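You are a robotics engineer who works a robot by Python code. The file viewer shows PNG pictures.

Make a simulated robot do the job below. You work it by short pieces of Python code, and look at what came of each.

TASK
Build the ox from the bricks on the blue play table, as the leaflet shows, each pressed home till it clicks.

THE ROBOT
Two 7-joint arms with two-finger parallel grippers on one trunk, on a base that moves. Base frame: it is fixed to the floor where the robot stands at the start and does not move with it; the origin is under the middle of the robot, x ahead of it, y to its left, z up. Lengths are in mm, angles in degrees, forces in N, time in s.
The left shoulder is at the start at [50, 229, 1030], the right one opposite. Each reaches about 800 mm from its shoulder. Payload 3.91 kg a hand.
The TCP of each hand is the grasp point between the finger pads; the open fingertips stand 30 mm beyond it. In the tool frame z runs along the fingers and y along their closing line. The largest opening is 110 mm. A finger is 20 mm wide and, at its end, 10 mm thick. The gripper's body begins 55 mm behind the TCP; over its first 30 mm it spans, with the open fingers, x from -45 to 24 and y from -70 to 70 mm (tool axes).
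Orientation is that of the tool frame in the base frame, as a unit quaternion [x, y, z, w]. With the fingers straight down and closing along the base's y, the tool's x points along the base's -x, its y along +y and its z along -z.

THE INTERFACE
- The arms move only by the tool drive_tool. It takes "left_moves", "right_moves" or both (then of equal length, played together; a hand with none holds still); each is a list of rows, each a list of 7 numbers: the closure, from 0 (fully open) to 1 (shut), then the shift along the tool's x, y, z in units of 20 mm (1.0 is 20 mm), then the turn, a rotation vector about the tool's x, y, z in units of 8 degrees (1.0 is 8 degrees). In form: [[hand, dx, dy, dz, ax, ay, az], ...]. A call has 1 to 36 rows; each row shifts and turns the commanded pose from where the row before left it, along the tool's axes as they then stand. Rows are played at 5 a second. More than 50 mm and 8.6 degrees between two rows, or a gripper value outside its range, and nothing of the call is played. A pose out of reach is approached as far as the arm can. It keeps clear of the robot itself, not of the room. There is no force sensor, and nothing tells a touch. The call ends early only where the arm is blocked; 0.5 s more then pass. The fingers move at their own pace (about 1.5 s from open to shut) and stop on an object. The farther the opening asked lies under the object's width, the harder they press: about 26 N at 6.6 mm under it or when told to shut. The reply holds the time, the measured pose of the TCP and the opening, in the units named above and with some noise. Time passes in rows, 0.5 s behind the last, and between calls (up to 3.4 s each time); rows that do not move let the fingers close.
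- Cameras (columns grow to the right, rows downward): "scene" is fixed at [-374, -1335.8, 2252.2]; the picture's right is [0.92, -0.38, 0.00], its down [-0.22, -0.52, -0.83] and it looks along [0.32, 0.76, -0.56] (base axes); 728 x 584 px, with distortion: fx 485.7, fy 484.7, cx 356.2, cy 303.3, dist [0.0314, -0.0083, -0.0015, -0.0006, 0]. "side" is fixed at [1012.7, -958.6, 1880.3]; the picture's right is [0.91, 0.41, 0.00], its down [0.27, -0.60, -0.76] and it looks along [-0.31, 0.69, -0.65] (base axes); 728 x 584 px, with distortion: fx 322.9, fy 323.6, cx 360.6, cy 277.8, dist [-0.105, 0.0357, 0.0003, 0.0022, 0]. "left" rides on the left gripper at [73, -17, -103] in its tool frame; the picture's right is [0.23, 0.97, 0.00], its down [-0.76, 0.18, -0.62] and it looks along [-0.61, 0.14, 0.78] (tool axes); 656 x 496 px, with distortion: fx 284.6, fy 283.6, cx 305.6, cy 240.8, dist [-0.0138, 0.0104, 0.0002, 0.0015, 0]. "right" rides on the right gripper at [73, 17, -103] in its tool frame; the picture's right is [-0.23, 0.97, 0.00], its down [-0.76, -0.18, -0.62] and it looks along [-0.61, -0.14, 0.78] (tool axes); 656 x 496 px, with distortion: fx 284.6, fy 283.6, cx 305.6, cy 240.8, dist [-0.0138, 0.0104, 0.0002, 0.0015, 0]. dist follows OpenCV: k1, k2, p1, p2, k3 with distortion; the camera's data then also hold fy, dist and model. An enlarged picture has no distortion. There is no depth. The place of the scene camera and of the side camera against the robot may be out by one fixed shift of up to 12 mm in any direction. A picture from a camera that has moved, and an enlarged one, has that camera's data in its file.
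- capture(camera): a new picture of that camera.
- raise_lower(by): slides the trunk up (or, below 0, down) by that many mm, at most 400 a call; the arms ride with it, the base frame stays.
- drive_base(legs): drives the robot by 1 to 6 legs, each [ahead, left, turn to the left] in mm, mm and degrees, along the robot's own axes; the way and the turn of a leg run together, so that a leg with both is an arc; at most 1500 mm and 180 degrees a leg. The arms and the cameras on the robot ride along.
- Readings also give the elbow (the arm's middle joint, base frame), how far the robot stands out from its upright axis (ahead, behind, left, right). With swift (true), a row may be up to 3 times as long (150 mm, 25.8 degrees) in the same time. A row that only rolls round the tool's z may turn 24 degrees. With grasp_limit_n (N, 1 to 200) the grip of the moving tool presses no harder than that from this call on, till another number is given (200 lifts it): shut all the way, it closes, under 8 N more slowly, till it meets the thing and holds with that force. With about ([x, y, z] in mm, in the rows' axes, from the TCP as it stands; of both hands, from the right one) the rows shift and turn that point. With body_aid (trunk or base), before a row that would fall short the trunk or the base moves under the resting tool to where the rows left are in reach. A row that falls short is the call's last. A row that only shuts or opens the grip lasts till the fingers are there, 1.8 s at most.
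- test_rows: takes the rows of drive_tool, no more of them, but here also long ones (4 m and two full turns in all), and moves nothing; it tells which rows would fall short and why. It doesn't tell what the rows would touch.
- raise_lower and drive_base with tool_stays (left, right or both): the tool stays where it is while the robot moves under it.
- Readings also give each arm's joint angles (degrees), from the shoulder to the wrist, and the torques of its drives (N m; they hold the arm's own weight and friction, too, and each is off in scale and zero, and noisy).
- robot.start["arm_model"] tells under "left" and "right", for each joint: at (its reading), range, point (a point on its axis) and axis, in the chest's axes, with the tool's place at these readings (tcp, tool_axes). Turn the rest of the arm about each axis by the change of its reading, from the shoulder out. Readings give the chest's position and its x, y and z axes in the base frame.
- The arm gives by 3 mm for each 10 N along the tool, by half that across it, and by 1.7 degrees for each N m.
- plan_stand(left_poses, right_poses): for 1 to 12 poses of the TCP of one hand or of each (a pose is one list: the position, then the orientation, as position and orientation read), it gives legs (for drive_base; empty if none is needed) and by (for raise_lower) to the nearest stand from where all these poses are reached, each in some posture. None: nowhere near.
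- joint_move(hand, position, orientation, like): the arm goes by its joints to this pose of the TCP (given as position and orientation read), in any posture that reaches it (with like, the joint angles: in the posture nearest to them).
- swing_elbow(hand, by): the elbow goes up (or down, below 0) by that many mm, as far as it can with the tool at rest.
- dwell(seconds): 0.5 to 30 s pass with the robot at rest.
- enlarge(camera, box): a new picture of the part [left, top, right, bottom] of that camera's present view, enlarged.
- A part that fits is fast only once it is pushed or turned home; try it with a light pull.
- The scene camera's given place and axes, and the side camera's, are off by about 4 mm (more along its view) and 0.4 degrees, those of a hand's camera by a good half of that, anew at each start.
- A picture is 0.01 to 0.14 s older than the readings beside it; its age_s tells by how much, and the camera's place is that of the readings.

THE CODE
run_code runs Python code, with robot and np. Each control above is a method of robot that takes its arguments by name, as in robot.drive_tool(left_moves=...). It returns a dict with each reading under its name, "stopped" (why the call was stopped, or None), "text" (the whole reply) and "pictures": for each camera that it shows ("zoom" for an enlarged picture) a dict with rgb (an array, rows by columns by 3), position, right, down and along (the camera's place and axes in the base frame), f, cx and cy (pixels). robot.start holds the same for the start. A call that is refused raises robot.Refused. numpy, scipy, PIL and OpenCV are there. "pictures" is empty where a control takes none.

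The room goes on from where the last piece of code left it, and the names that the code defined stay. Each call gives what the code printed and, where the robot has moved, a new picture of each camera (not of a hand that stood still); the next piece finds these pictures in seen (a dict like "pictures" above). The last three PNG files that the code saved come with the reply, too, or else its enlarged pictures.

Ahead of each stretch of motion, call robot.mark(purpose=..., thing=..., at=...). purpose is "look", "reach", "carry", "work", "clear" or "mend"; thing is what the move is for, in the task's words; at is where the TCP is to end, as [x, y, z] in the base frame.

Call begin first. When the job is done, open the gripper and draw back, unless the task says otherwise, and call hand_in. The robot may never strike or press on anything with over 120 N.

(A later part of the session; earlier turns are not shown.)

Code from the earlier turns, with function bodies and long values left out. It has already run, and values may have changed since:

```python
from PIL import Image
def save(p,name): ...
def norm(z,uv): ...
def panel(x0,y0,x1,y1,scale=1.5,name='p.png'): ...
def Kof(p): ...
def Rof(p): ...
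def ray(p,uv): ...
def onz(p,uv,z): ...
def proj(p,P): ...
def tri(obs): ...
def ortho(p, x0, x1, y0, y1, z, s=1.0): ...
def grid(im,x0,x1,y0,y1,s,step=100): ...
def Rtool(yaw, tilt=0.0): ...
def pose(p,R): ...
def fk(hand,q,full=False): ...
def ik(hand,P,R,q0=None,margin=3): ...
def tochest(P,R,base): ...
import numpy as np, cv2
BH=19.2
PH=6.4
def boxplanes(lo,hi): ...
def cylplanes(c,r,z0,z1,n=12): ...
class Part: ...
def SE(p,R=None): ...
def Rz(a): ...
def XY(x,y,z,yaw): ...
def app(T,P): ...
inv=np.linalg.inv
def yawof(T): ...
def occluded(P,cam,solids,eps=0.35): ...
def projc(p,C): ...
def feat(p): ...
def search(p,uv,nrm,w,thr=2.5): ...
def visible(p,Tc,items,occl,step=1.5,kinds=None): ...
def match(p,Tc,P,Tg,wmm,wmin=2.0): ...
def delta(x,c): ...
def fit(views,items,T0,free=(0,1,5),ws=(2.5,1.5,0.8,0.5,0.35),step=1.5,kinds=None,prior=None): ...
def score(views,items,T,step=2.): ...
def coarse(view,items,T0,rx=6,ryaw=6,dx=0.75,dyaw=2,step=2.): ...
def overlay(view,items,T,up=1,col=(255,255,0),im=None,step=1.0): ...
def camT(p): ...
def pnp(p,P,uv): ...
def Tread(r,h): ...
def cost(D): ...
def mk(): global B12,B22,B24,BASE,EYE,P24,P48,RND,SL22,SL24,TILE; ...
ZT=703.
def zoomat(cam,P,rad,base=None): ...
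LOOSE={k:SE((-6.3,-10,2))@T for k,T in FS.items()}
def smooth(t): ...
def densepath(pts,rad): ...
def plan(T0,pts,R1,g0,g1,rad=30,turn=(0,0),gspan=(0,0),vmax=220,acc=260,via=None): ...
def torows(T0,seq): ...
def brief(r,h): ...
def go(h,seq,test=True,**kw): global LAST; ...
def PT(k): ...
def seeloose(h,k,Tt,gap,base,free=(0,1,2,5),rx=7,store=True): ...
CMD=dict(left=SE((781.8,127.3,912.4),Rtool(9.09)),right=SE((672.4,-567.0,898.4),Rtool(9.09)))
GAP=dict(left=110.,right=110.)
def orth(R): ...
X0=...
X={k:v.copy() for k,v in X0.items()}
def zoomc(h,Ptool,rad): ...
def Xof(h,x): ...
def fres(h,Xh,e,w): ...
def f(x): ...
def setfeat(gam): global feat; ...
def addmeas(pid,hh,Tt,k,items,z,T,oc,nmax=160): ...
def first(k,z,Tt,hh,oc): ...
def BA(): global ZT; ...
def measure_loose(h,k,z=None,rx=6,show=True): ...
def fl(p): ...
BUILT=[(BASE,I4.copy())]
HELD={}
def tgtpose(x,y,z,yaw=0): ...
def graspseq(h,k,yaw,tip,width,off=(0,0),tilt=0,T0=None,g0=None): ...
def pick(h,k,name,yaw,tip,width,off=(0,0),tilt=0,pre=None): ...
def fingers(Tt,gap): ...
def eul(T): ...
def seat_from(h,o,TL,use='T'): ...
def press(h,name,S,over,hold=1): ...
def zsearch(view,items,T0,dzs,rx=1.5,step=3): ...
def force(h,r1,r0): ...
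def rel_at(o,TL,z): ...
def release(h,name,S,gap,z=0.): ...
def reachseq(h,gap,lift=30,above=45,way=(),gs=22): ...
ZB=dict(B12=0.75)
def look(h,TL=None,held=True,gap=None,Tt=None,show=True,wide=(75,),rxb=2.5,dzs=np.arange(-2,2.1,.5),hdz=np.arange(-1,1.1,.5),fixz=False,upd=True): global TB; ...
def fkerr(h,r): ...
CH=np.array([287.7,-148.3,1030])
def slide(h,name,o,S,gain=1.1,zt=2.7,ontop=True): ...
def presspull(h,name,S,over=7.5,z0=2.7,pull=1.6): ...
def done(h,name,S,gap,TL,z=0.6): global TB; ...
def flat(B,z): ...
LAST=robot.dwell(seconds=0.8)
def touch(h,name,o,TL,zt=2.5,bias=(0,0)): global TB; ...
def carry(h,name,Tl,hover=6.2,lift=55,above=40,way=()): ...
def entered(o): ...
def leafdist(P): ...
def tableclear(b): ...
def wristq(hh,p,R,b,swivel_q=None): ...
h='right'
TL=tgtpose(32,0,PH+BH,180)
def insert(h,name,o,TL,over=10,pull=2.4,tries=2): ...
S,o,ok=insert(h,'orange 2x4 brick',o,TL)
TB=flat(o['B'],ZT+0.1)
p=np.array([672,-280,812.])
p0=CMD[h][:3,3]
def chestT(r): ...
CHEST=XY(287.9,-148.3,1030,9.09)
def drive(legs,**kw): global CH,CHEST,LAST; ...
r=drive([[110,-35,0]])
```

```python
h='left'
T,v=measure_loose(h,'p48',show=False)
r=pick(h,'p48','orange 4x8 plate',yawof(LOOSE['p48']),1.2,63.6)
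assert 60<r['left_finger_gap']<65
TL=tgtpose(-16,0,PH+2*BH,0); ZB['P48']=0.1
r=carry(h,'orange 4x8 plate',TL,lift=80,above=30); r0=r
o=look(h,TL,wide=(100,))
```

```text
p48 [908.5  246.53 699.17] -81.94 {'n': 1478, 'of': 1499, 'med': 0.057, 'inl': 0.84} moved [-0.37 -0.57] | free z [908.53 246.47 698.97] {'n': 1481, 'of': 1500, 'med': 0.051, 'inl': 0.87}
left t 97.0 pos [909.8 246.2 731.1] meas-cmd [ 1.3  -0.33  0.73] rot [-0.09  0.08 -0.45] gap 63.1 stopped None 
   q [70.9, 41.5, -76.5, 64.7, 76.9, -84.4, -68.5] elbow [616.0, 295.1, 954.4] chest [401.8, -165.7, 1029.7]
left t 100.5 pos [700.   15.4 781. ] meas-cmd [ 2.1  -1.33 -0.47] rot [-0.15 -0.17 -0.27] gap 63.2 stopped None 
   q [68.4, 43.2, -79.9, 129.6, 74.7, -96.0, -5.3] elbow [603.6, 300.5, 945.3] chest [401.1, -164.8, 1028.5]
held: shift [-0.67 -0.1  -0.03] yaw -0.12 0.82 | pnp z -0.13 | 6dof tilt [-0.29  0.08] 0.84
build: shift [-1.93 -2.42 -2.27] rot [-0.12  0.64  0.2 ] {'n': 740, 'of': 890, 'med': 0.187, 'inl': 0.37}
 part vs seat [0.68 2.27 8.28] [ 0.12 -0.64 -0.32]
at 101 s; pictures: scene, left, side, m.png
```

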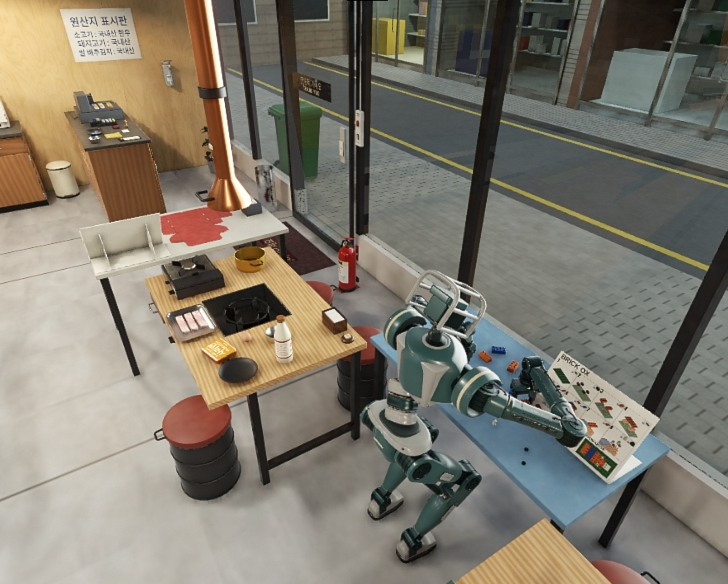

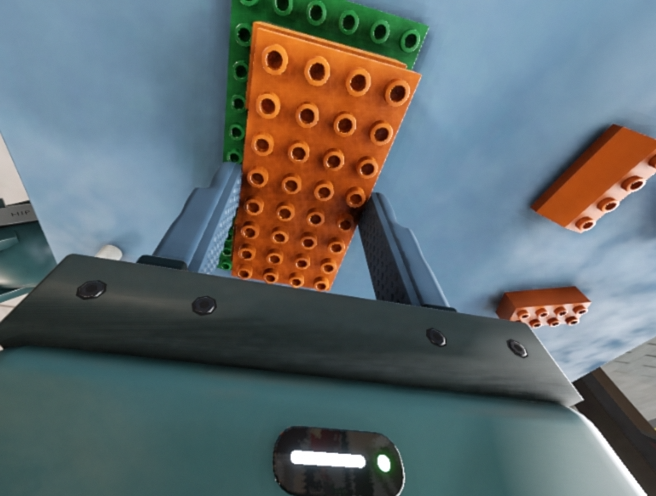

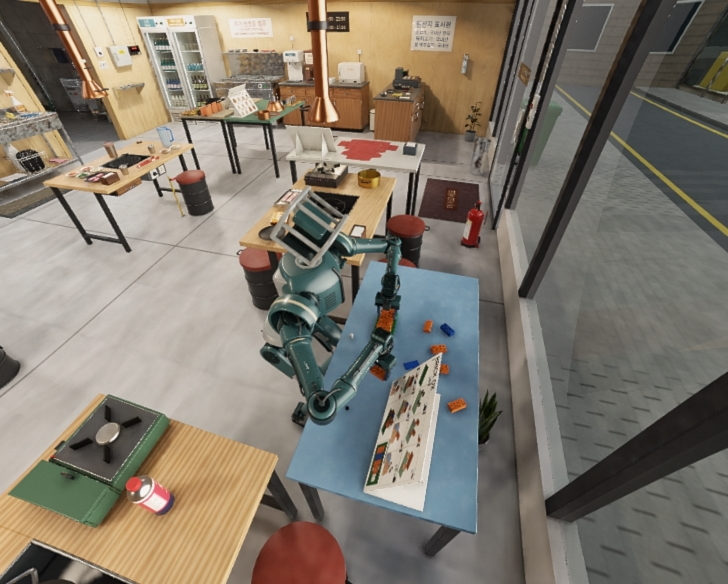

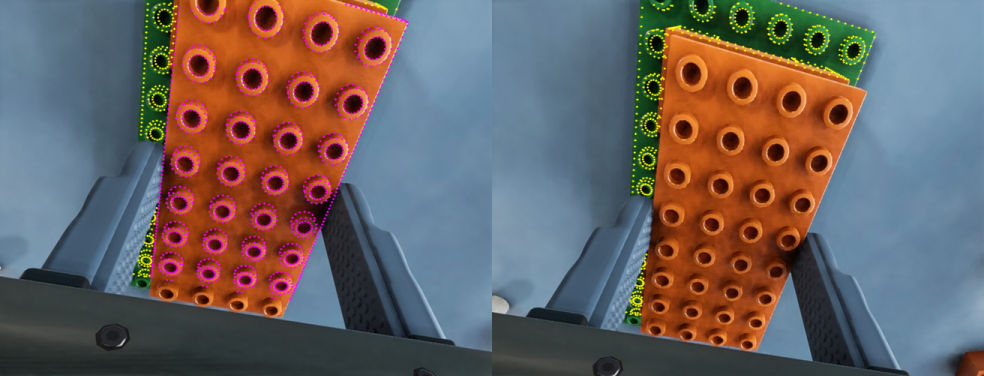

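```python
def refit(h,o,TL,spots,B0=None,search=True,show=True):
    Tt=o['Tt']; Tc=Tt@X[h]; ocb=o['vs'][0][2]; B0=TB if B0 is None else B0
    vs=[(zoomc(h,app(inv(Tt)@B0,[p])[0],r),Tc,ocb) for p,r in spots]
    if search: B0=zsearch(vs[0],BUILT,B0,np.arange(-2,2.1,.5),rx=4,step=1)
    B,i=fit(vs,BUILT,B0,free=(0,1,2,5),ws=(1.5,1.0,0.6,0.5),step=1.2)
    B6,i6=fit(vs,BUILT,B,free=range(6),ws=(0.6,0.4,0.4),step=1.2)
    D=inv(TB)@B6; print('build: shift',D[:3,3],'rot',eul(D),i6,'4dof',(inv(TB)@B)[:3,3],i['inl'])
    for nm in('T','T6'):
        E=inv(B6@SE(TL[:3,3]))@o[nm]@inv(SE((0,0,0),TL[:3,:3])); print(' part vs seat',nm,E[:3,3],eul(E))
        if nm=='T': o['E']=E
    o['B']=B6
    if show:
        im=np.hstack([overlay(v,BUILT,B6,1,step=2) for v in vs]); f=min(1,1400/im.shape[1]); Image.fromarray(cv2.resize(im,None,fx=f,fy=f,interpolation=cv2.INTER_AREA)).save('m.png')
    return o
SP=[((-85,0,8),62),((-45,-40,8),48),((50,-40,8),30)]
o=refit(h,o,TL,SP)
```

```text
build: shift [-1.76 -3.13  0.81] rot [-0.09  0.24  0.05] {'n': 1048, 'of': 1067, 'med': 0.073, 'inl': 0.84} 4dof [-1.67 -3.11  0.81] 0.75
 part vs seat T [0.88 2.96 5.31] [ 0.09 -0.24 -0.18]
 part vs seat T6 [0.89 2.93 5.26] [-0.19 -0.16 -0.19]
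at 101 s; pictures: m.png
```

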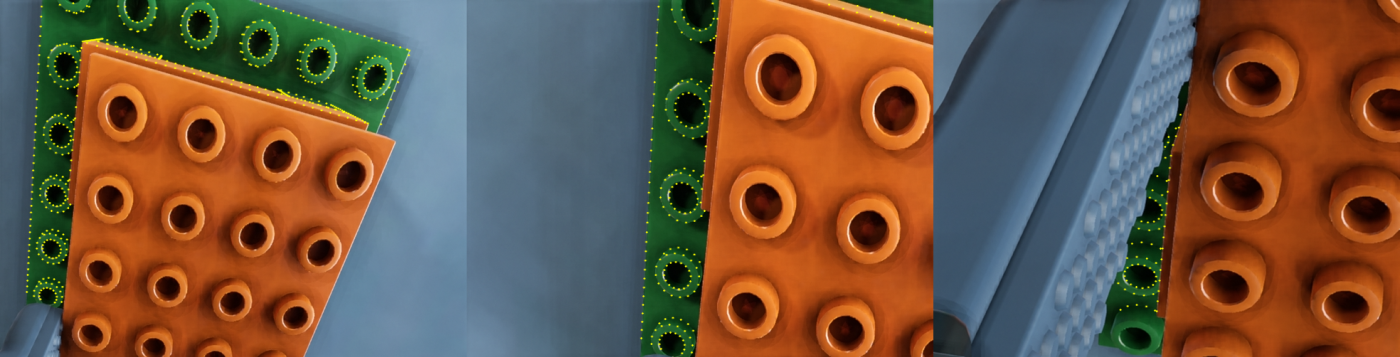

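```python
def nudge(h,name,o,z=None):
    global TB
    Tt=CMD[h]; H=HELD[h][1]; B=o['B']; E=o['E']; rnd=PT(HELD[h][0]).kind=='round'
    R=Rz(0 if rnd else -eul(E)[2])@Tt[:3,:3]; z=E[2,3] if z is None else z
    pos=(Tt@H)[:3,3]-Rz(yawof(B))@(E[:3,3]-[0,0,z]); G=SE(pos-R@H[:3,3],R)
    robot.mark(purpose='carry',thing=name,at=fl(G[:3,3])); M=SE((G[:3,3]*.7+Tt[:3,3]*.3),R)
    go(h,[(M,GAP[h]),(G,GAP[h]),(G,GAP[h])],test=False); TB=B
nudge(h,'orange 4x8 plate',o,5.2)
o=look(h,TL,fixz=True,show=False,wide=(100,),rxb=1); o=refit(h,o,TL,SP,search=False)
```

```text
left t 101.2 pos [696.8  15.9 780.2] meas-cmd [ 1.96 -1.21 -1.16] rot [-0.15 -0.18 -0.09] gap 63.2 stopped None 
   q [68.3, 43.6, -79.9, 130.4, 74.6, -96.0, -4.9] elbow [601.3, 300.6, 944.4] chest [401.1, -164.8, 1028.5]
held: shift [0.01 0.01 0.  ] yaw -0.00 0.81 | pnp z -0.12 | 6dof tilt [-0.27  0.06] 0.83
build: shift [ 0.25 -0.04 -0.02] rot [ 0.06 -0.06  0.13] {'n': 734, 'of': 770, 'med': 0.088, 'inl': 0.69}
 part vs seat [-0.19  0.15  5.22] [ 0.03 -0.18 -0.13]
build: shift [ 0.35  0.03 -0.09] rot [ 0.1  -0.1   0.15] {'n': 864, 'of': 876, 'med': 0.064, 'inl': 0.82} 4dof [ 0.31  0.02 -0.12] 0.79
 part vs seat T [-0.25  0.12  5.31] [-0.01 -0.14 -0.15]
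 part vs seat T6 [-0.24  0.09  5.26] [-0.28 -0.07 -0.17]
at 101 s; pictures: scene, left, side, m.png
```

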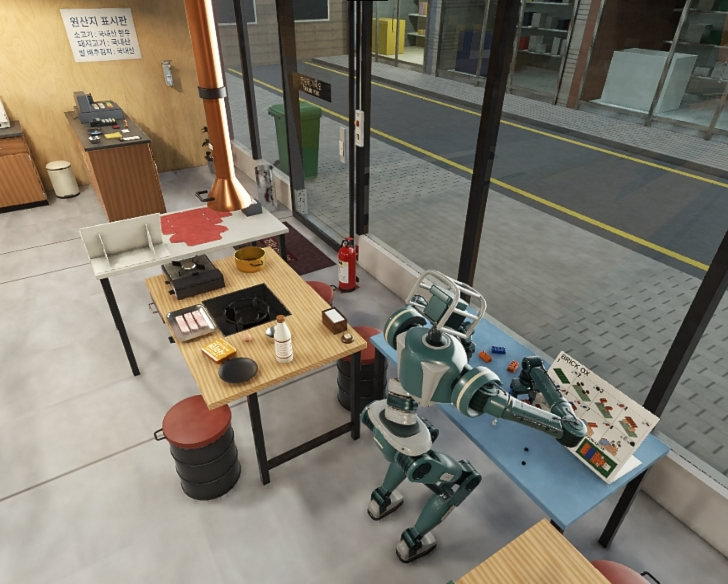

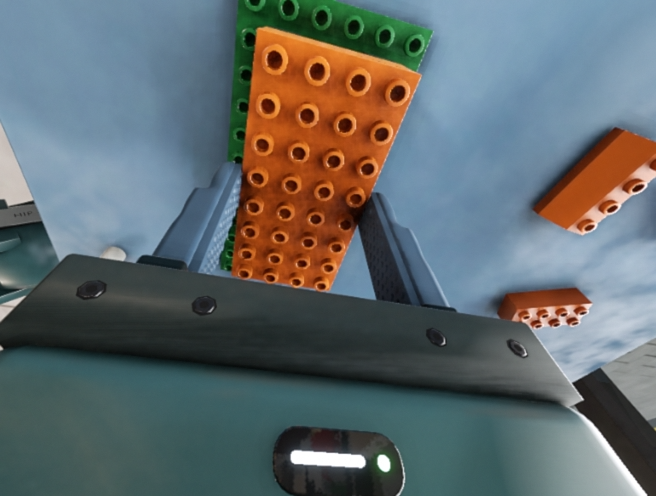

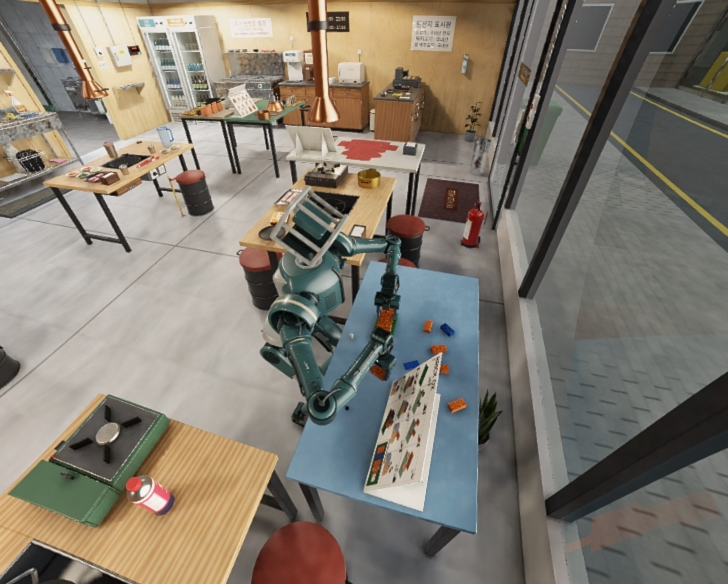

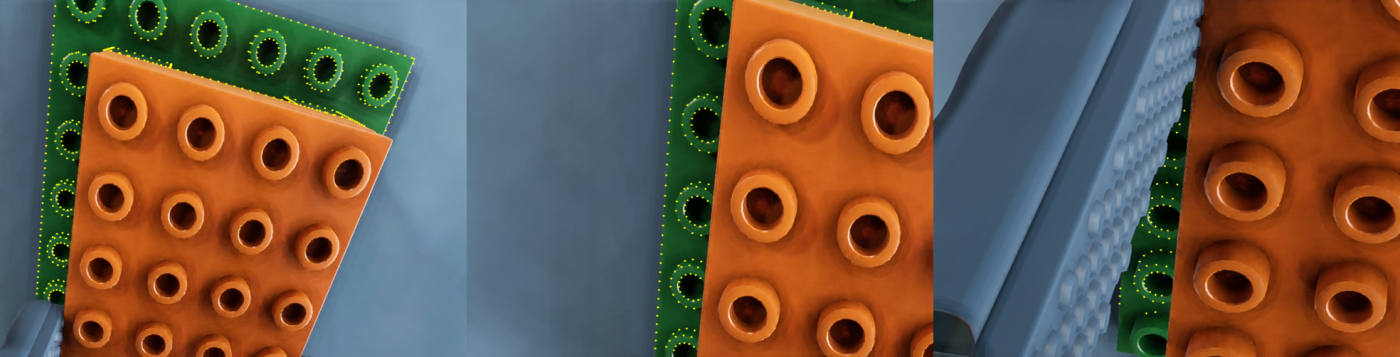

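```python
S=touch(h,'orange 4x8 plate',o,TL,zt=2.2)
o=look(h,TL,fixz=True,show=False,wide=(100,),rxb=1); o=refit(h,o,TL,SP,B0=o['B'],search=False,show=False)
Image.fromarray(np.zeros((8,8,3),np.uint8)).save('m.png')
```

```text
left t 102.3 pos [697.5  14.6 780.2] meas-cmd [ 2.73 -2.25  1.95] rot [-0.09  0.07 -0.43] gap 63.2 stopped None 
   q [68.1, 43.5, -80.0, 130.2, 74.4, -95.9, -4.5] elbow [604.6, 301.8, 943.9] chest [401.0, -164.9, 1028.6]
held: shift [ 0. -0.  0.] yaw -0.00 0.81 | pnp z -0.13 | 6dof tilt [-0.26  0.06] 0.84
build: shift [-0.02 -0.18 -1.7 ] rot [-0.22  0.05  0.06] {'n': 738, 'of': 775, 'med': 0.086, 'inl': 0.7}
 part vs seat [-0.01  0.01  3.89] [ 0.21 -0.18 -0.06]
build: shift [ 0.12 -0.12 -1.69] rot [-0.01 -0.07  0.07] {'n': 872, 'of': 889, 'med': 0.056, 'inl': 0.82} 4dof [ 0.07 -0.15 -1.77] 0.81
 part vs seat T [-0.05  0.13  3.91] [-0.   -0.07 -0.07]
 part vs seat T6 [-0.03  0.11  3.85] [-0.26 -0.01 -0.08]
at 102 s; pictures: scene, side, m.png
```

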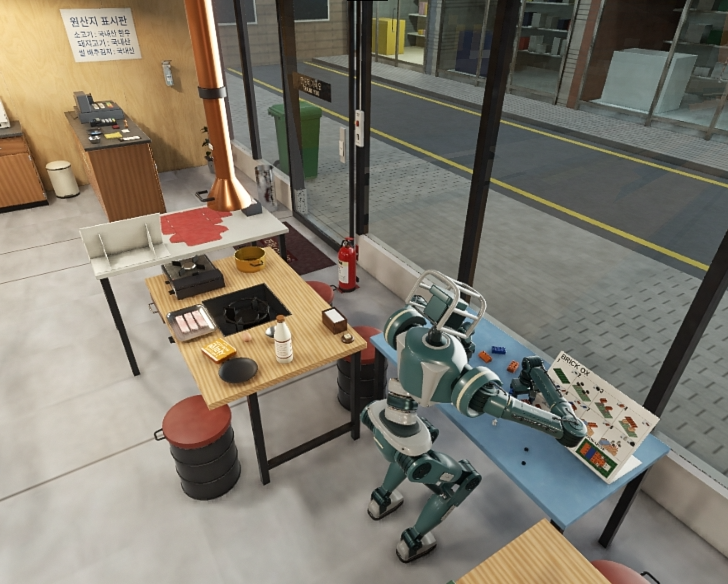

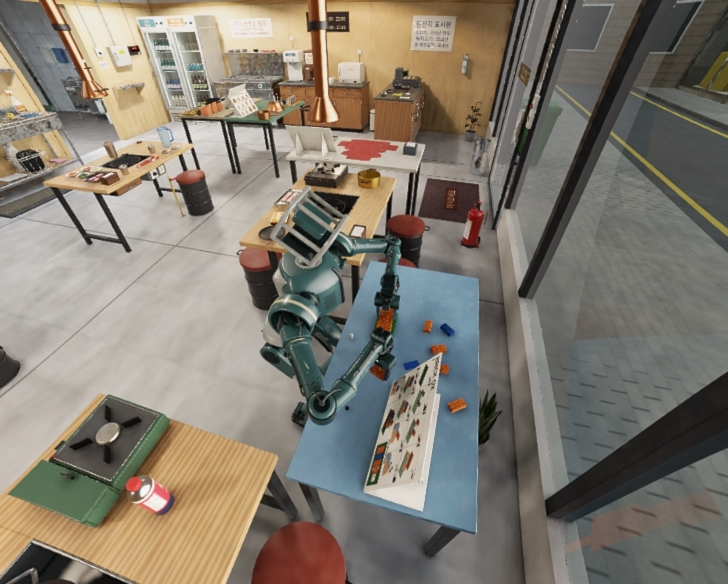

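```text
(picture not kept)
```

```python
presspull(h,'orange 4x8 plate',S,over=10.5,z0=2.2,pull=None)
o=look(h,TL,Tt=S,show=False,wide=(100,),rxb=1,dzs=np.arange(-4.5,1.1,.5),hdz=np.arange(-.5,3.1,.5)); o=refit(h,o,TL,SP,B0=o['B'],search=False)
```

```text
left t 103.8 pos [698.1  14.7 775.3] meas-cmd [ 3.33 -2.15  9.75] rot [-0.48 -0.04 -0.1 ] gap 63.2 stopped None 
   q [67.6, 43.5, -80.4, 130.1, 73.3, -95.5, -4.9] elbow [599.7, 299.2, 942.0] chest [399.6, -164.6, 1029.2]
force [  2.14  -2.37 -21.71]
held: shift [-0.22  0.02  2.66] yaw 0.26 0.78 | pnp z 2.56 | 6dof tilt [-0.49  0.09] 0.83
build: shift [-0.32 -0.46 -0.37] rot [-0.53  0.06  0.3 ] {'n': 721, 'of': 750, 'med': 0.083, 'inl': 0.71}
 part vs seat [0.06 0.12 3.02] [ 0.52 -0.2  -0.04]
build: shift [-0.18 -0.4  -0.37] rot [-0.34 -0.07  0.3 ] {'n': 857, 'of': 869, 'med': 0.06, 'inl': 0.82} 4dof [-0.24 -0.42 -0.44] 0.78
 part vs seat T [0.04 0.22 3.06] [ 0.33 -0.07 -0.04]
 part vs seat T6 [0.01 0.15 3.07] [-0.15  0.02 -0.08]
at 104 s; pictures: scene, left, side, m.png
```

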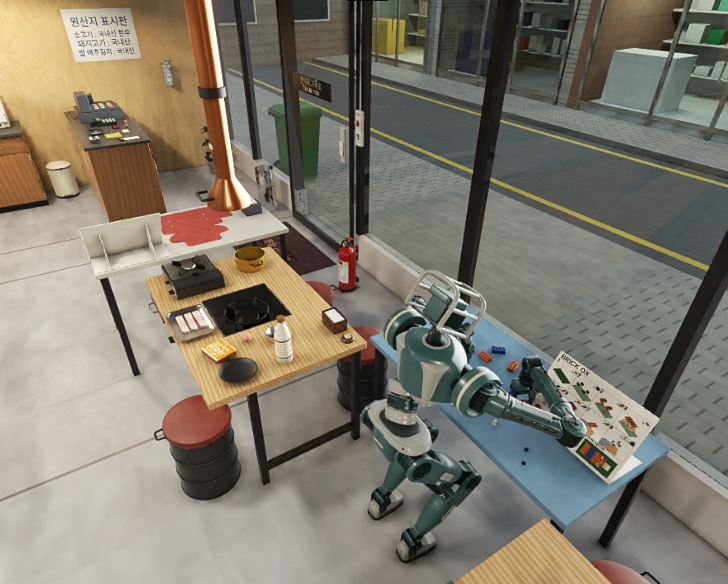

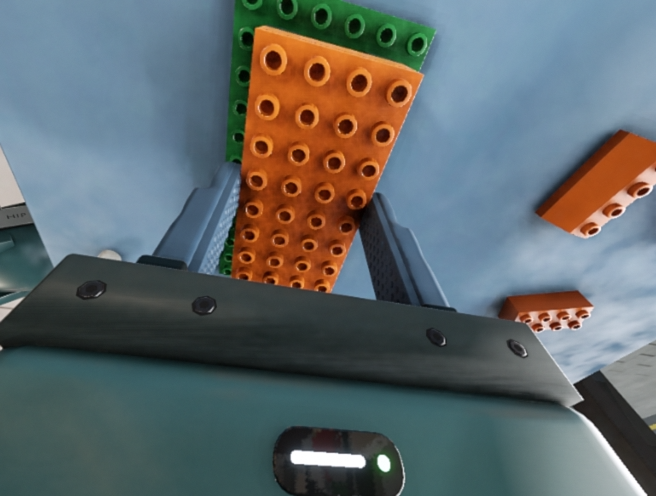

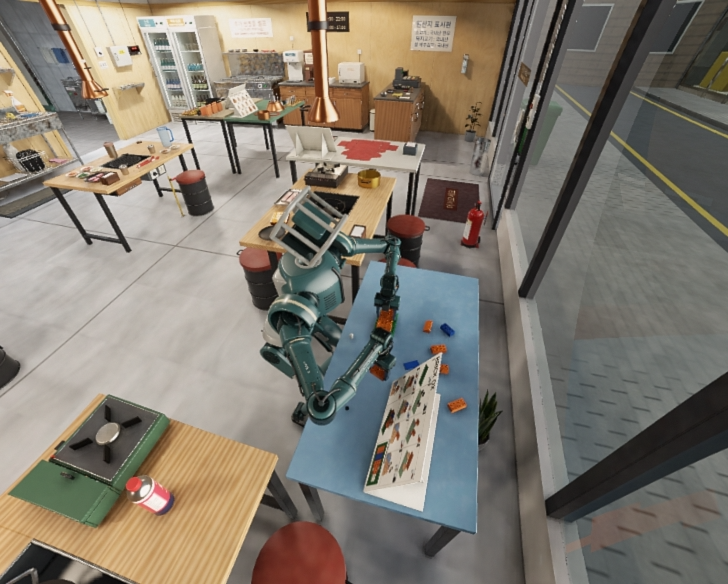

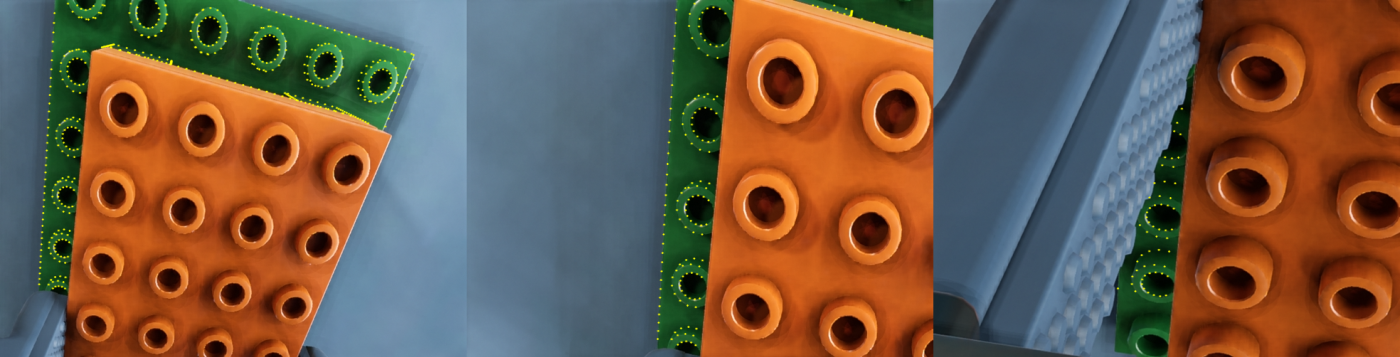

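```python
Hs=inv(S)@o['T']; print(Hs[:3,3])
Sx=SE((0,0,0.3))@S
robot.mark(purpose='work',thing='orange 4x8 plate',at=fl(S[:3,3]+[0,0,9.4]))
seq=[(SE((0,0,z))@S,g) for z,g in ((-4,GAP[h]),(0.8,GAP[h]),(0.8,71))]
go(h,seq,test=False)
seq=[(SE((0,0,z))@S,g) for z,g in ((6,71),(14,71),(17,66),(18,54),(18,42),(17,40),(15,40),(13,40),(11,40))]
r1=go(h,seq,test=False)
seq=[(SE((0,0,z))@S,40) for z in (7.5,4,0.5,-3,-5,-5)]
r=go(h,seq,test=False); print('force',force(h,r,r0))
Tt=SE((0,0,11))@S; HELD[h]=('p48',inv(Tt)@SE((0,0,1.6))@o['B']@TL)
TB=o['B']
o=look(h,TL,Tt=Tt,show=False,wide=(100,),rxb=1.5,dzs=np.arange(-2.5,2.6,.5),hdz=np.arange(-1.5,1.6,.5)); o=refit(h,o,TL,SP,B0=o['B'],search=False)
```

```text
[ 0.87 -0.06 28.56]
left t 104.7 pos [697.5  13.9 777.5] meas-cmd [ 2.73 -2.95  0.65] rot [-0.1   0.24 -0.19] gap 70.5 stopped None 
   q [67.8, 43.3, -80.2, 130.0, 74.0, -96.0, -4.7] elbow [602.2, 298.9, 943.0] chest [401.9, -164.9, 1029.4]
left t 107.0 pos [697.6  15.3 788.5] meas-cmd [ 2.83 -1.55  1.45] rot [-0.19  0.31 -0.19] gap 39.6 stopped None 
   q [68.9, 43.3, -79.0, 130.6, 75.7, -97.2, -4.3] elbow [604.9, 300.1, 948.2] chest [401.7, -165.0, 1029.6]
left t 108.3 pos [697.5  15.3 788. ] meas-cmd [ 2.73 -1.55 16.95] rot [-0.5   0.12 -0.26] gap 39.6 stopped None 
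   q [68.6, 43.4, -79.0, 130.4, 75.3, -97.0, -4.6] elbow [606.4, 298.2, 948.3] chest [400.2, -165.4, 1029.3]
force [  4.29  -3.69 -34.77]
held: shift [0.45 0.24 0.16] yaw -0.00 0.84 | pnp z 0.06 | 6dof tilt [ 0.13 -0.11] 0.84
build: shift [ 0.5   0.05 -1.13] rot [-0.13  0.04  0.02] {'n': 725, 'of': 757, 'med': 0.081, 'inl': 0.72}
 part vs seat [-0.09  0.08  2.87] [ 0.13 -0.04 -0.03]
build: shift [ 0.61  0.15 -1.17] rot [ 0.02 -0.07  0.04] {'n': 882, 'of': 899, 'med': 0.056, 'inl': 0.81} 4dof [ 0.58  0.13 -1.28] 0.8
 part vs seat T [-0.11  0.11  2.94] [-0.02  0.07 -0.05]
 part vs seat T6 [-0.02  0.16  2.76] [ 0.11 -0.04 -0.06]
at 108 s; pictures: scene, left, side, m.png
```

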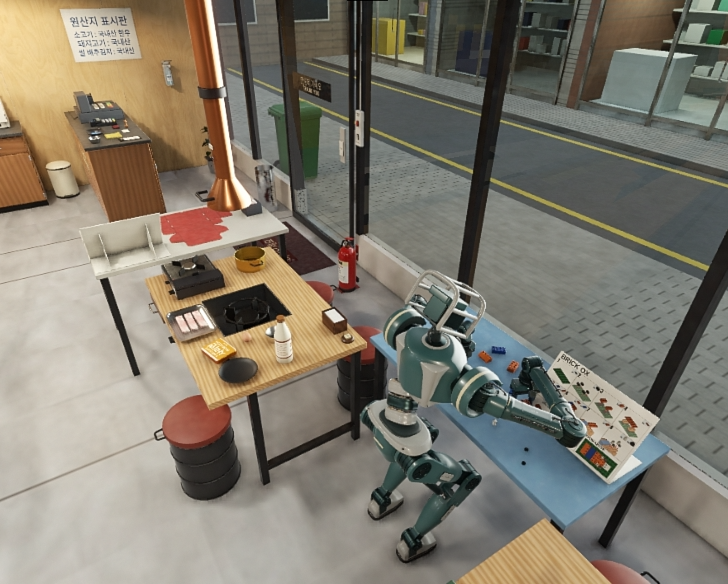

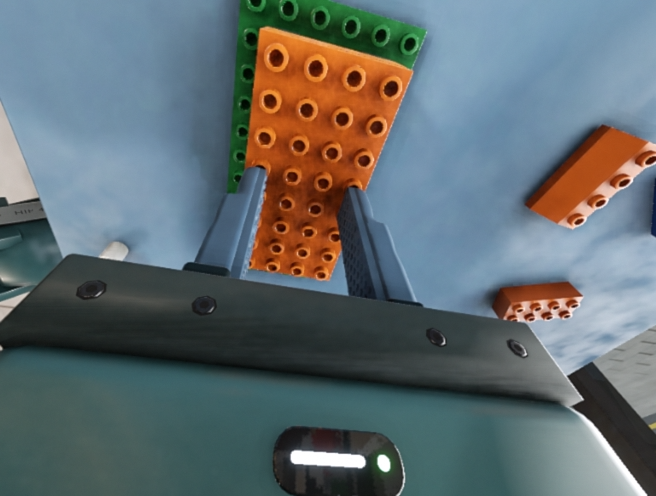

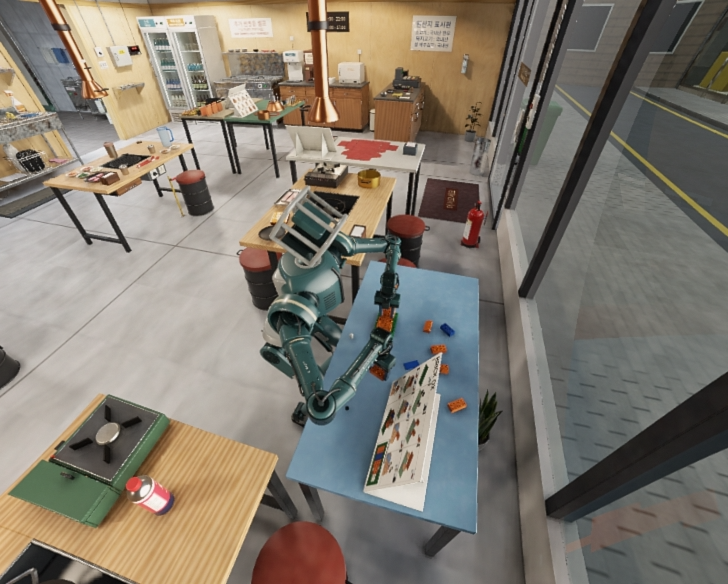

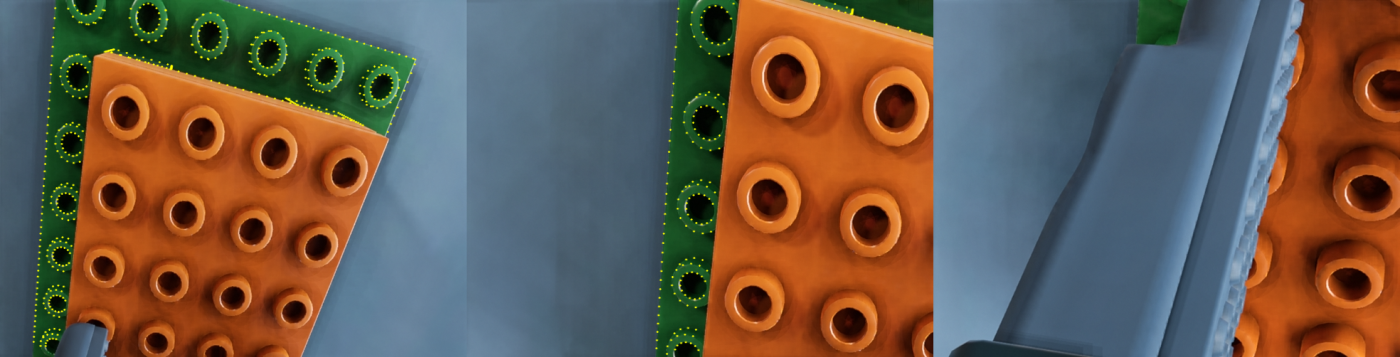

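```python
robot.mark(purpose='work',thing='orange 4x8 plate',at=fl(S[:3,3]+[0,0,9.4]))
r=go(h,[(SE((0,0,z))@S,40) for z in (-8,-11,-13.5,-13.5)],test=False); print('force',force(h,r,r0))
o=look(h,TL,Tt=Tt,show=False,wide=(100,),rxb=1.5,dzs=np.arange(-2.5,2.6,.5),hdz=np.arange(-1.5,1.6,.5)); o=refit(h,o,TL,SP,B0=o['B'],search=False,show=False)
def noimg(): Image.fromarray(np.zeros((8,8,3),np.uint8)).save('m.png')
noimg()
```

```text
left t 109.2 pos [697.9  15.4 784.6] meas-cmd [ 3.13 -1.45 22.05] rot [-0.18  0.15 -0.26] gap 39.5 stopped None 
   q [68.2, 43.3, -79.1, 130.0, 75.2, -96.8, -5.0] elbow [602.9, 300.3, 945.9] chest [399.8, -165.6, 1029.4]
force [  6.03  -5.86 -47.66]
held: shift [-0.03  0.    0.01] yaw 0.00 0.84 | pnp z -0.09 | 6dof tilt [ 0.08 -0.05] 0.85
build: shift [0.52 0.24 1.5 ] rot [ 0.21 -0.03  0.01] {'n': 735, 'of': 769, 'med': 0.081, 'inl': 0.73}
 part vs seat [-0.09  0.17  0.27] [-0.21  0.03 -0.02]
build: shift [0.6  0.35 1.44] rot [ 0.23 -0.04  0.05] {'n': 879, 'of': 896, 'med': 0.056, 'inl': 0.82} 4dof [0.6  0.34 1.42] 0.81
 part vs seat T [-0.16  0.09  0.34] [-0.23  0.04 -0.06]
 part vs seat T6 [-0.09  0.12  0.2 ] [-0.15 -0.01 -0.06]
at 109 s; pictures: scene, side, m.png
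```

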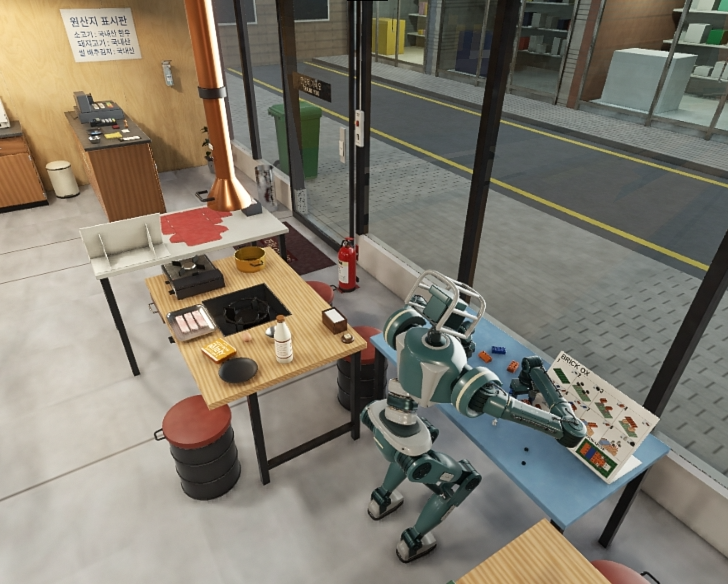

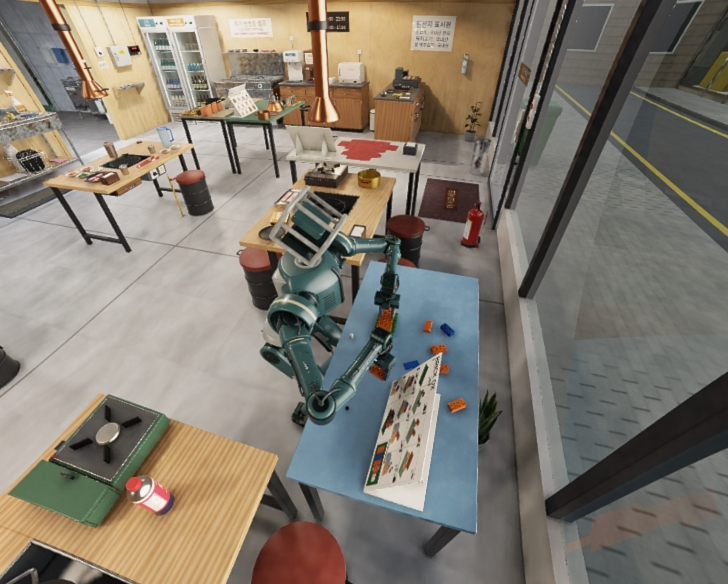

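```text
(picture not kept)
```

```python
TB=flat(o['B'],ZT); print(TB[:3,3],yawof(TB)); TBL=TB.copy()
robot.mark(purpose='clear',thing='orange 4x8 plate',at=fl(S[:3,3]+[0,0,11]))
go(h,[(SE((0,0,z))@S,40) for z in (-8,1,11)],test=False)
BUILT.append((P48,TL.copy())); del HELD[h]
r=pick(h,'slope','orange 2x4 slope',yawof(LOOSE['slope'])+180,4.5,63.6,pre=reachseq(h,82,gs=8,lift=12,above=50))
assert 60<r['left_finger_gap']<65
TL=tgtpose(-64,0,2*PH+2*BH,180); ZB['SL24']=0.1
r=carry(h,'orange 2x4 slope',TL,lift=85,above=30); r0=r
o=look(h,TL,rxb=3)
```

```text
[697.26   1.41 699.17] -80.05890350006256
left t 110.3 pos [697.6  16.2 786.2] meas-cmd [ 2.83 -0.65 -0.85] rot [-0.26  0.22 -0.26] gap 39.6 stopped None 
   q [69.2, 43.4, -79.9, 130.4, 75.5, -96.4, -4.4] elbow [605.5, 299.1, 948.8] chest [401.2, -165.6, 1030.0]
left t 114.0 pos [888.9  75.5 733.6] meas-cmd [ 3.68 -1.61 -0.07] rot [ 0.01 -0.34 -0.36] gap 63.2 stopped None 
   q [67.2, 31.6, -74.9, 82.9, 70.5, -89.9, 43.9] elbow [644.9, 253.7, 931.9] chest [401.2, -165.6, 1030.3]
left t 117.9 pos [689.6  63.5 790.6] meas-cmd [ 3.39 -0.95 -0.47] rot [-0.34  0.13 -0.52] gap 62.9 stopped None 
   q [67.3, 54.0, -77.2, 133.4, 76.3, -94.9, -11.4] elbow [560.6, 332.4, 960.9] chest [401.3, -164.8, 1033.0]
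held: shift [ 2.07  0.02 -0.42] yaw -0.32 0.8 | pnp z -0.52 | 6dof tilt [-0.35 -0.63] 0.83
build: shift [0.7  0.03 0.6 ] rot [-0.29 -0.05 -0.32] {'n': 1829, 'of': 1860, 'med': 0.079, 'inl': 0.81}
 part vs seat [-2.72 -0.71  5.24] [0.29 0.05 0.  ]
at 118 s; pictures: scene, left, side, m.png
```

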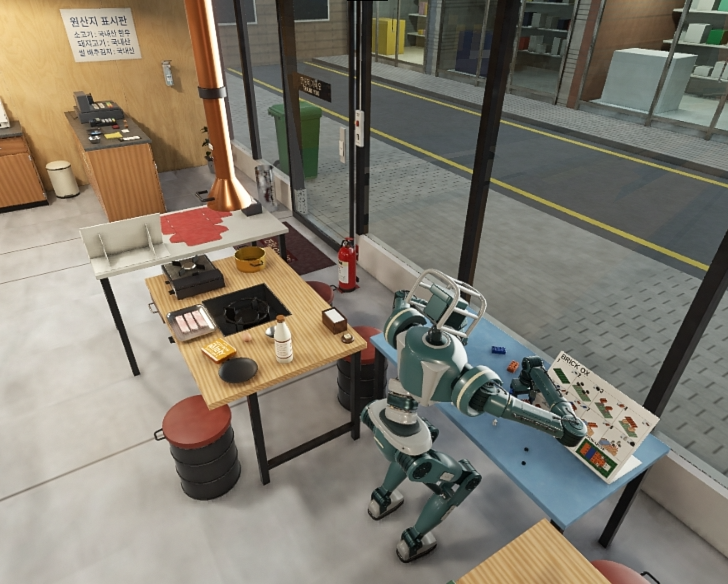

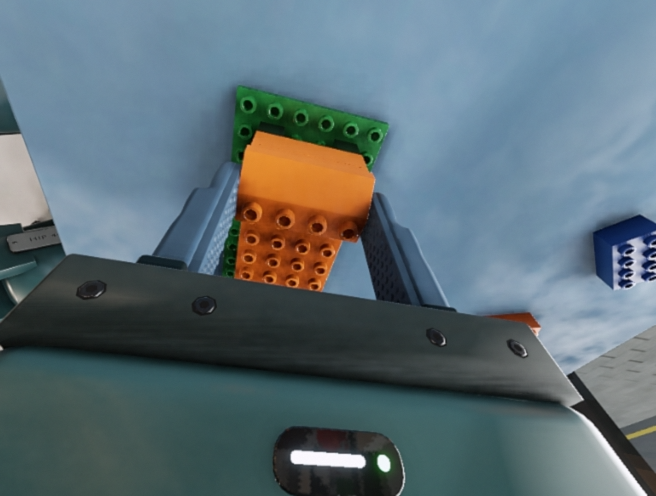

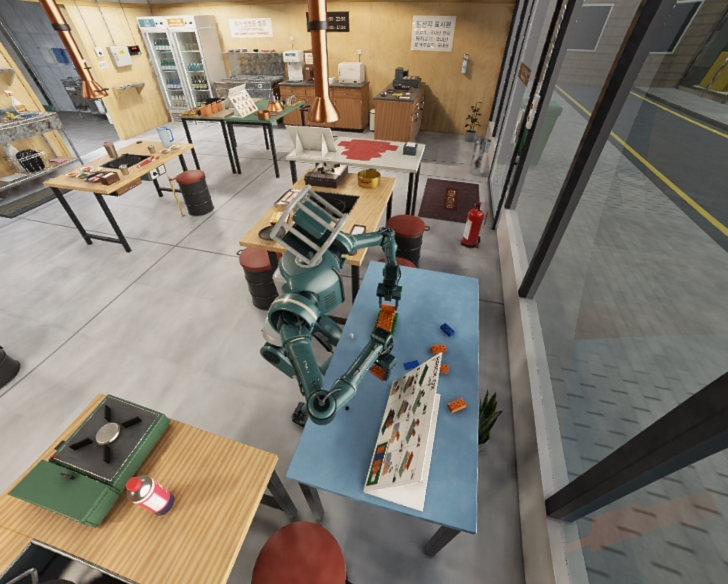

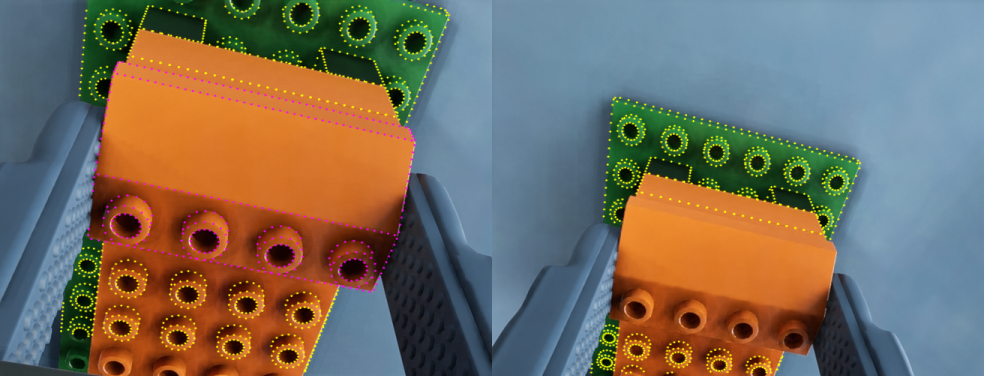

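```python
nudge(h,'orange 2x4 slope',o,5.2)
o=look(h,TL,fixz=True,show=False)
def seat(h,name,o,TL,tries=2,zt=2.2,**kw):
    S=touch(h,name,o,TL,zt=zt); o=look(h,TL,fixz=True,**kw)
    for i in range(tries):
        E=o['E']
        if entered(o) or (np.hypot(*E[:2,3])<0.3 and E[2,3]<4.3): return S,o,True
        if np.hypot(*E[:2,3])>2 or E[2,3]>4.9: return S,o,False
        S=slide(h,name,o,S,zt=zt); o=look(h,TL,fixz=True,**kw)
    return S,o,entered(o)
def pressed(h,name,S,TL,over,z0=2.2,**kw):
    presspull(h,name,S,over=over,z0=z0,pull=None)
    return look(h,TL,Tt=S,rxb=1.5,dzs=np.arange(-4,2.1,.5),hdz=np.arange(-.5,4.1,.5),**kw)
S,o,ok=seat(h,'orange 2x4 slope',o,TL); print(ok)
if ok: o=pressed(h,'orange 2x4 slope',S,TL,11)
```

```text
left t 118.6 pos [689.9  61.4 789.9] meas-cmd [ 2.54 -0.48 -1.13] rot [-0.18  0.15 -0.36] gap 62.9 stopped None 
   q [67.4, 53.3, -77.2, 133.2, 76.2, -95.2, -11.0] elbow [560.9, 332.5, 959.0] chest [401.3, -164.9, 1033.0]
held: shift [ 0.03 -0.02  0.  ] yaw 0.01 0.84 | pnp z -0.09 | 6dof tilt [-0.29 -0.62] 0.86
build: shift [-0.24  0.38 -0.17] rot [-0.06  0.22  0.03] {'n': 1926, 'of': 1951, 'med': 0.075, 'inl': 0.78}
 part vs seat [-0.   -0.39  5.13] [ 0.35 -0.17 -0.02]
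left t 119.7 pos [690.2  61.1 789.5] meas-cmd [ 2.46 -0.85  1.4 ] rot [-0.18  0.15 -0.34] gap 62.9 stopped None 
   q [67.1, 53.3, -77.4, 133.0, 75.8, -94.9, -11.2] elbow [562.9, 330.2, 956.5] chest [401.2, -164.9, 1033.0]
held: shift [-0.    0.01  0.  ] yaw 0.01 0.83 | pnp z -0.08 | 6dof tilt [-0.29 -0.59] 0.83
build: shift [-0.2  -0.04 -1.04] rot [-0.02  0.04  0.02] {'n': 1931, 'of': 1961, 'med': 0.078, 'inl': 0.78}
 part vs seat [0.17 0.05 3.2 ] [ 0.37 -0.21 -0.01]
True
left t 121.0 pos [690.7  61.3 785.4] meas-cmd [ 2.96 -0.65 10.5 ] rot [-0.35  0.29 -0.43] gap 63.2 stopped None 
   q [66.5, 53.2, -77.7, 132.7, 74.9, -94.6, -11.4] elbow [558.9, 331.0, 957.6] chest [400.9, -165.6, 1032.6]
force [  1.18  -0.66 -19.47]
held: shift [-0.16 -0.08  0.1 ] yaw 0.18 0.79 | pnp z -0.00 | 6dof tilt [-0.13 -0.36] 0.8
build: shift [-0.03 -0.16  0.67] rot [-0.15 -0.25  0.05] {'n': 1830, 'of': 1866, 'med': 0.078, 'inl': 0.78}
 part vs seat [ 0.42  0.18 -0.29] [0.5  0.08 0.14]
at 121 s; pictures: scene, left, side, m.png
```

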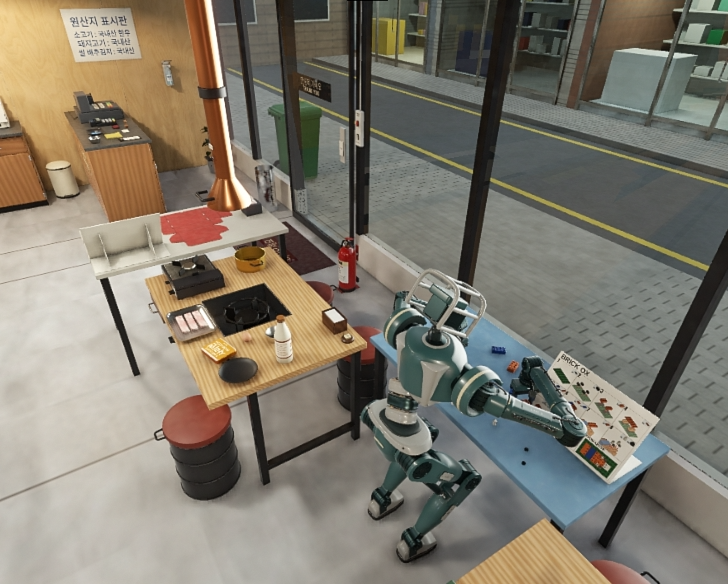

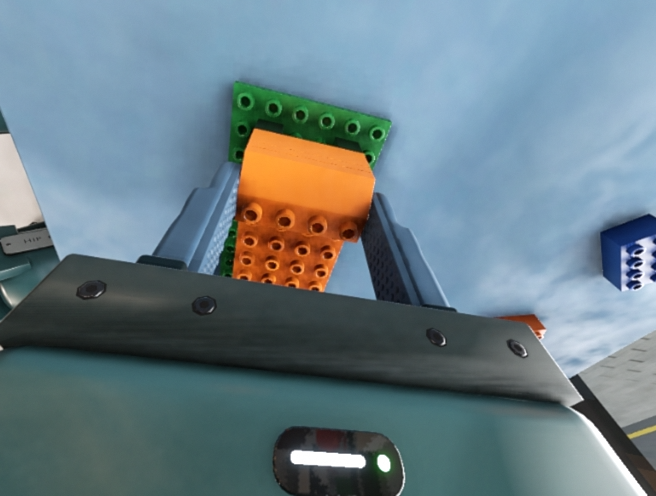

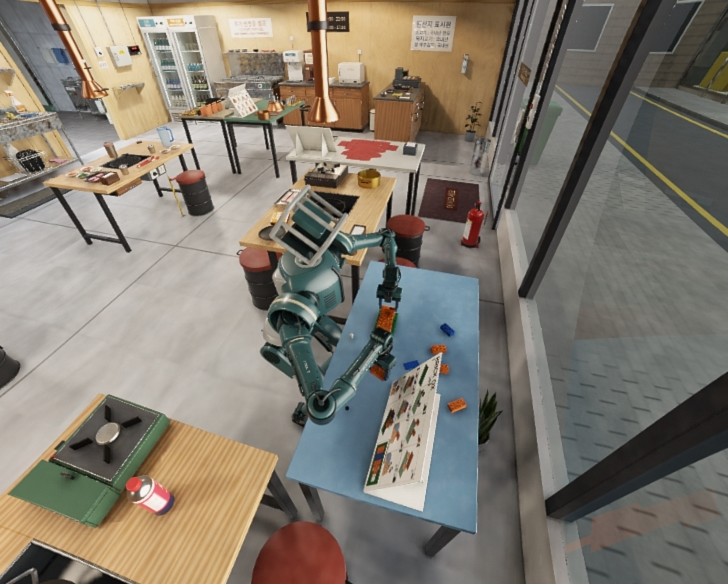

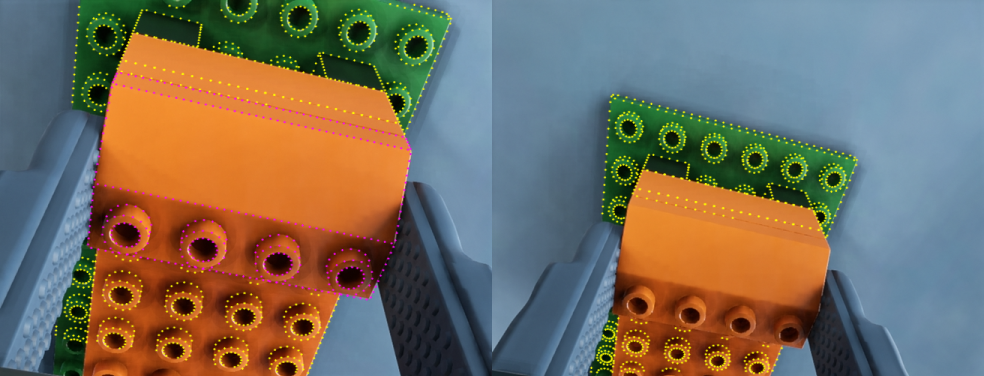

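```python
def pull(h,name,S,over,pl=2.4):
    robot.mark(purpose='work',thing=name,at=fl(S[:3,3]+[0,0,pl]))
    zs=list(np.linspace(-over,-1,int(np.ceil(over/5))+1)[1:])+[pl,pl]
    go(h,[(SE((0,0,z))@S,GAP[h]) for z in zs],test=False)
def carry(h,name,Tl,hover=6.0,lift=55,above=40,way=(),side=(0,0),vert=12):
    k,H=HELD[h]; G=SE((0,0,hover))@TB@SE((side[0],side[1],0))@Tl@inv(H); p=G[:3,3]; p0=CMD[h][:3,3]
    up=SE((0,0,4))@G
    seq=plan(CMD[h],[p0+[0,0,lift],*way,p+[0,0,above],up[:3,3]],G[:3,:3],GAP[h],GAP[h],rad=[(lift-18,70)]+[(120,120)]*len(way)+[(70,above-4-vert)],turn=(20,vert+10))
    seq+=[(SE((0,0,z))@G,GAP[h]) for z in (1.5,0.3,0,0)]
    robot.mark(purpose='carry',thing=name,at=fl(p)); return go(h,seq)
def rebase(h,d,dyaw):
    global TB
    D=delta(np.r_[d,0,0,dyaw],CMD[h][:3,3]); CMD[h]=D@CMD[h]; TB=D@TB
pull(h,'orange 2x4 slope',S,11)
o=look(h,TL,dzs=np.arange(-2,3.1,.5),show=False)
assert o['E'][2,3]<0.4
TB=flat(o['B'],ZT+0.3)
done(h,'orange 2x4 slope',S,73,TL,z=0.2)
rebase(h,[2.9,-0.8,0],0.38); print(TB[:3,3],yawof(TB))
r=pick(h,'blue','blue 2x4 brick',yawof(LOOSE['blue'])-180,6,63.6,pre=reachseq(h,82,gs=20,lift=25,above=50))
assert 60<r['left_finger_gap']<65
TL=tgtpose(-32,0,2*PH+2*BH,180)
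r=carry(h,'blue 2x4 brick',TL,lift=105,above=52,side=(3.5,0),vert=22); r0=r
o=look(h,TL,rxb=3)
```

```text
left t 122.2 pos [689.2  61.6 787. ] meas-cmd [ 1.46 -0.35 -1.3 ] rot [-0.19  0.31 -0.43] gap 63.0 stopped None 
   q [66.9, 53.2, -77.3, 132.9, 75.7, -95.1, -11.1] elbow [563.2, 329.0, 958.4] chest [401.9, -165.1, 1032.7]
held: shift [-0.    0.    0.19] yaw 0.07 0.78 | pnp z 0.09 | 6dof tilt [-0.12 -0.44] 0.81
build: shift [-0.12 -0.18  3.25] rot [-0.2  -0.16  0.11] {'n': 1798, 'of': 1835, 'med': 0.081, 'inl': 0.74}
 part vs seat [ 0.43  0.21 -0.37] [ 0.56 -0.01  0.15]
left t 123.1 pos [689.6  62.2 785.9] meas-cmd [ 1.86  0.25 -0.2 ] rot [ 0.01 -0.16 -0.34] gap 72.9 stopped None 
   q [66.6, 53.5, -77.3, 132.8, 75.8, -94.5, -11.6] elbow [561.3, 332.2, 956.5] chest [401.8, -165.1, 1032.8]
[700.87   0.38 699.47] -79.8542098881518
left t 127.1 pos [975.9  90.9 736.5] meas-cmd [ 0.46 -2.34  1.33] rot [-0.01  0.26  0.19] gap 62.5 stopped None 
   q [75.6, 17.6, -80.8, 50.0, 76.1, -84.8, -99.0] elbow [692.2, 188.0, 961.1] chest [402.5, -164.3, 1029.7]
left t 130.6 pos [695.4  28.9 793.1] meas-cmd [-0.45  0.47  0.43] rot [0.16 0.01 0.33] gap 62.5 stopped None 
   q [68.8, 46.2, -78.0, 131.5, 76.8, -96.8, -6.2] elbow [594.4, 310.2, 953.1] chest [402.5, -164.3, 1029.9]
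held: shift [ 0.62  0.04 -0.15] yaw 0.15 0.82 | pnp z -0.20 | 6dof tilt [0.45 0.26] 0.82
build: shift [-0.77  1.04  0.  ] rot [-0.07  0.36  0.05] {'n': 1973, 'of': 2006, 'med': 0.087, 'inl': 0.77}
 part vs seat [ 3.29 -1.12  5.67] [ 0.07 -0.36  0.1 ]
at 131 s; pictures: scene, left, side, m.png
```

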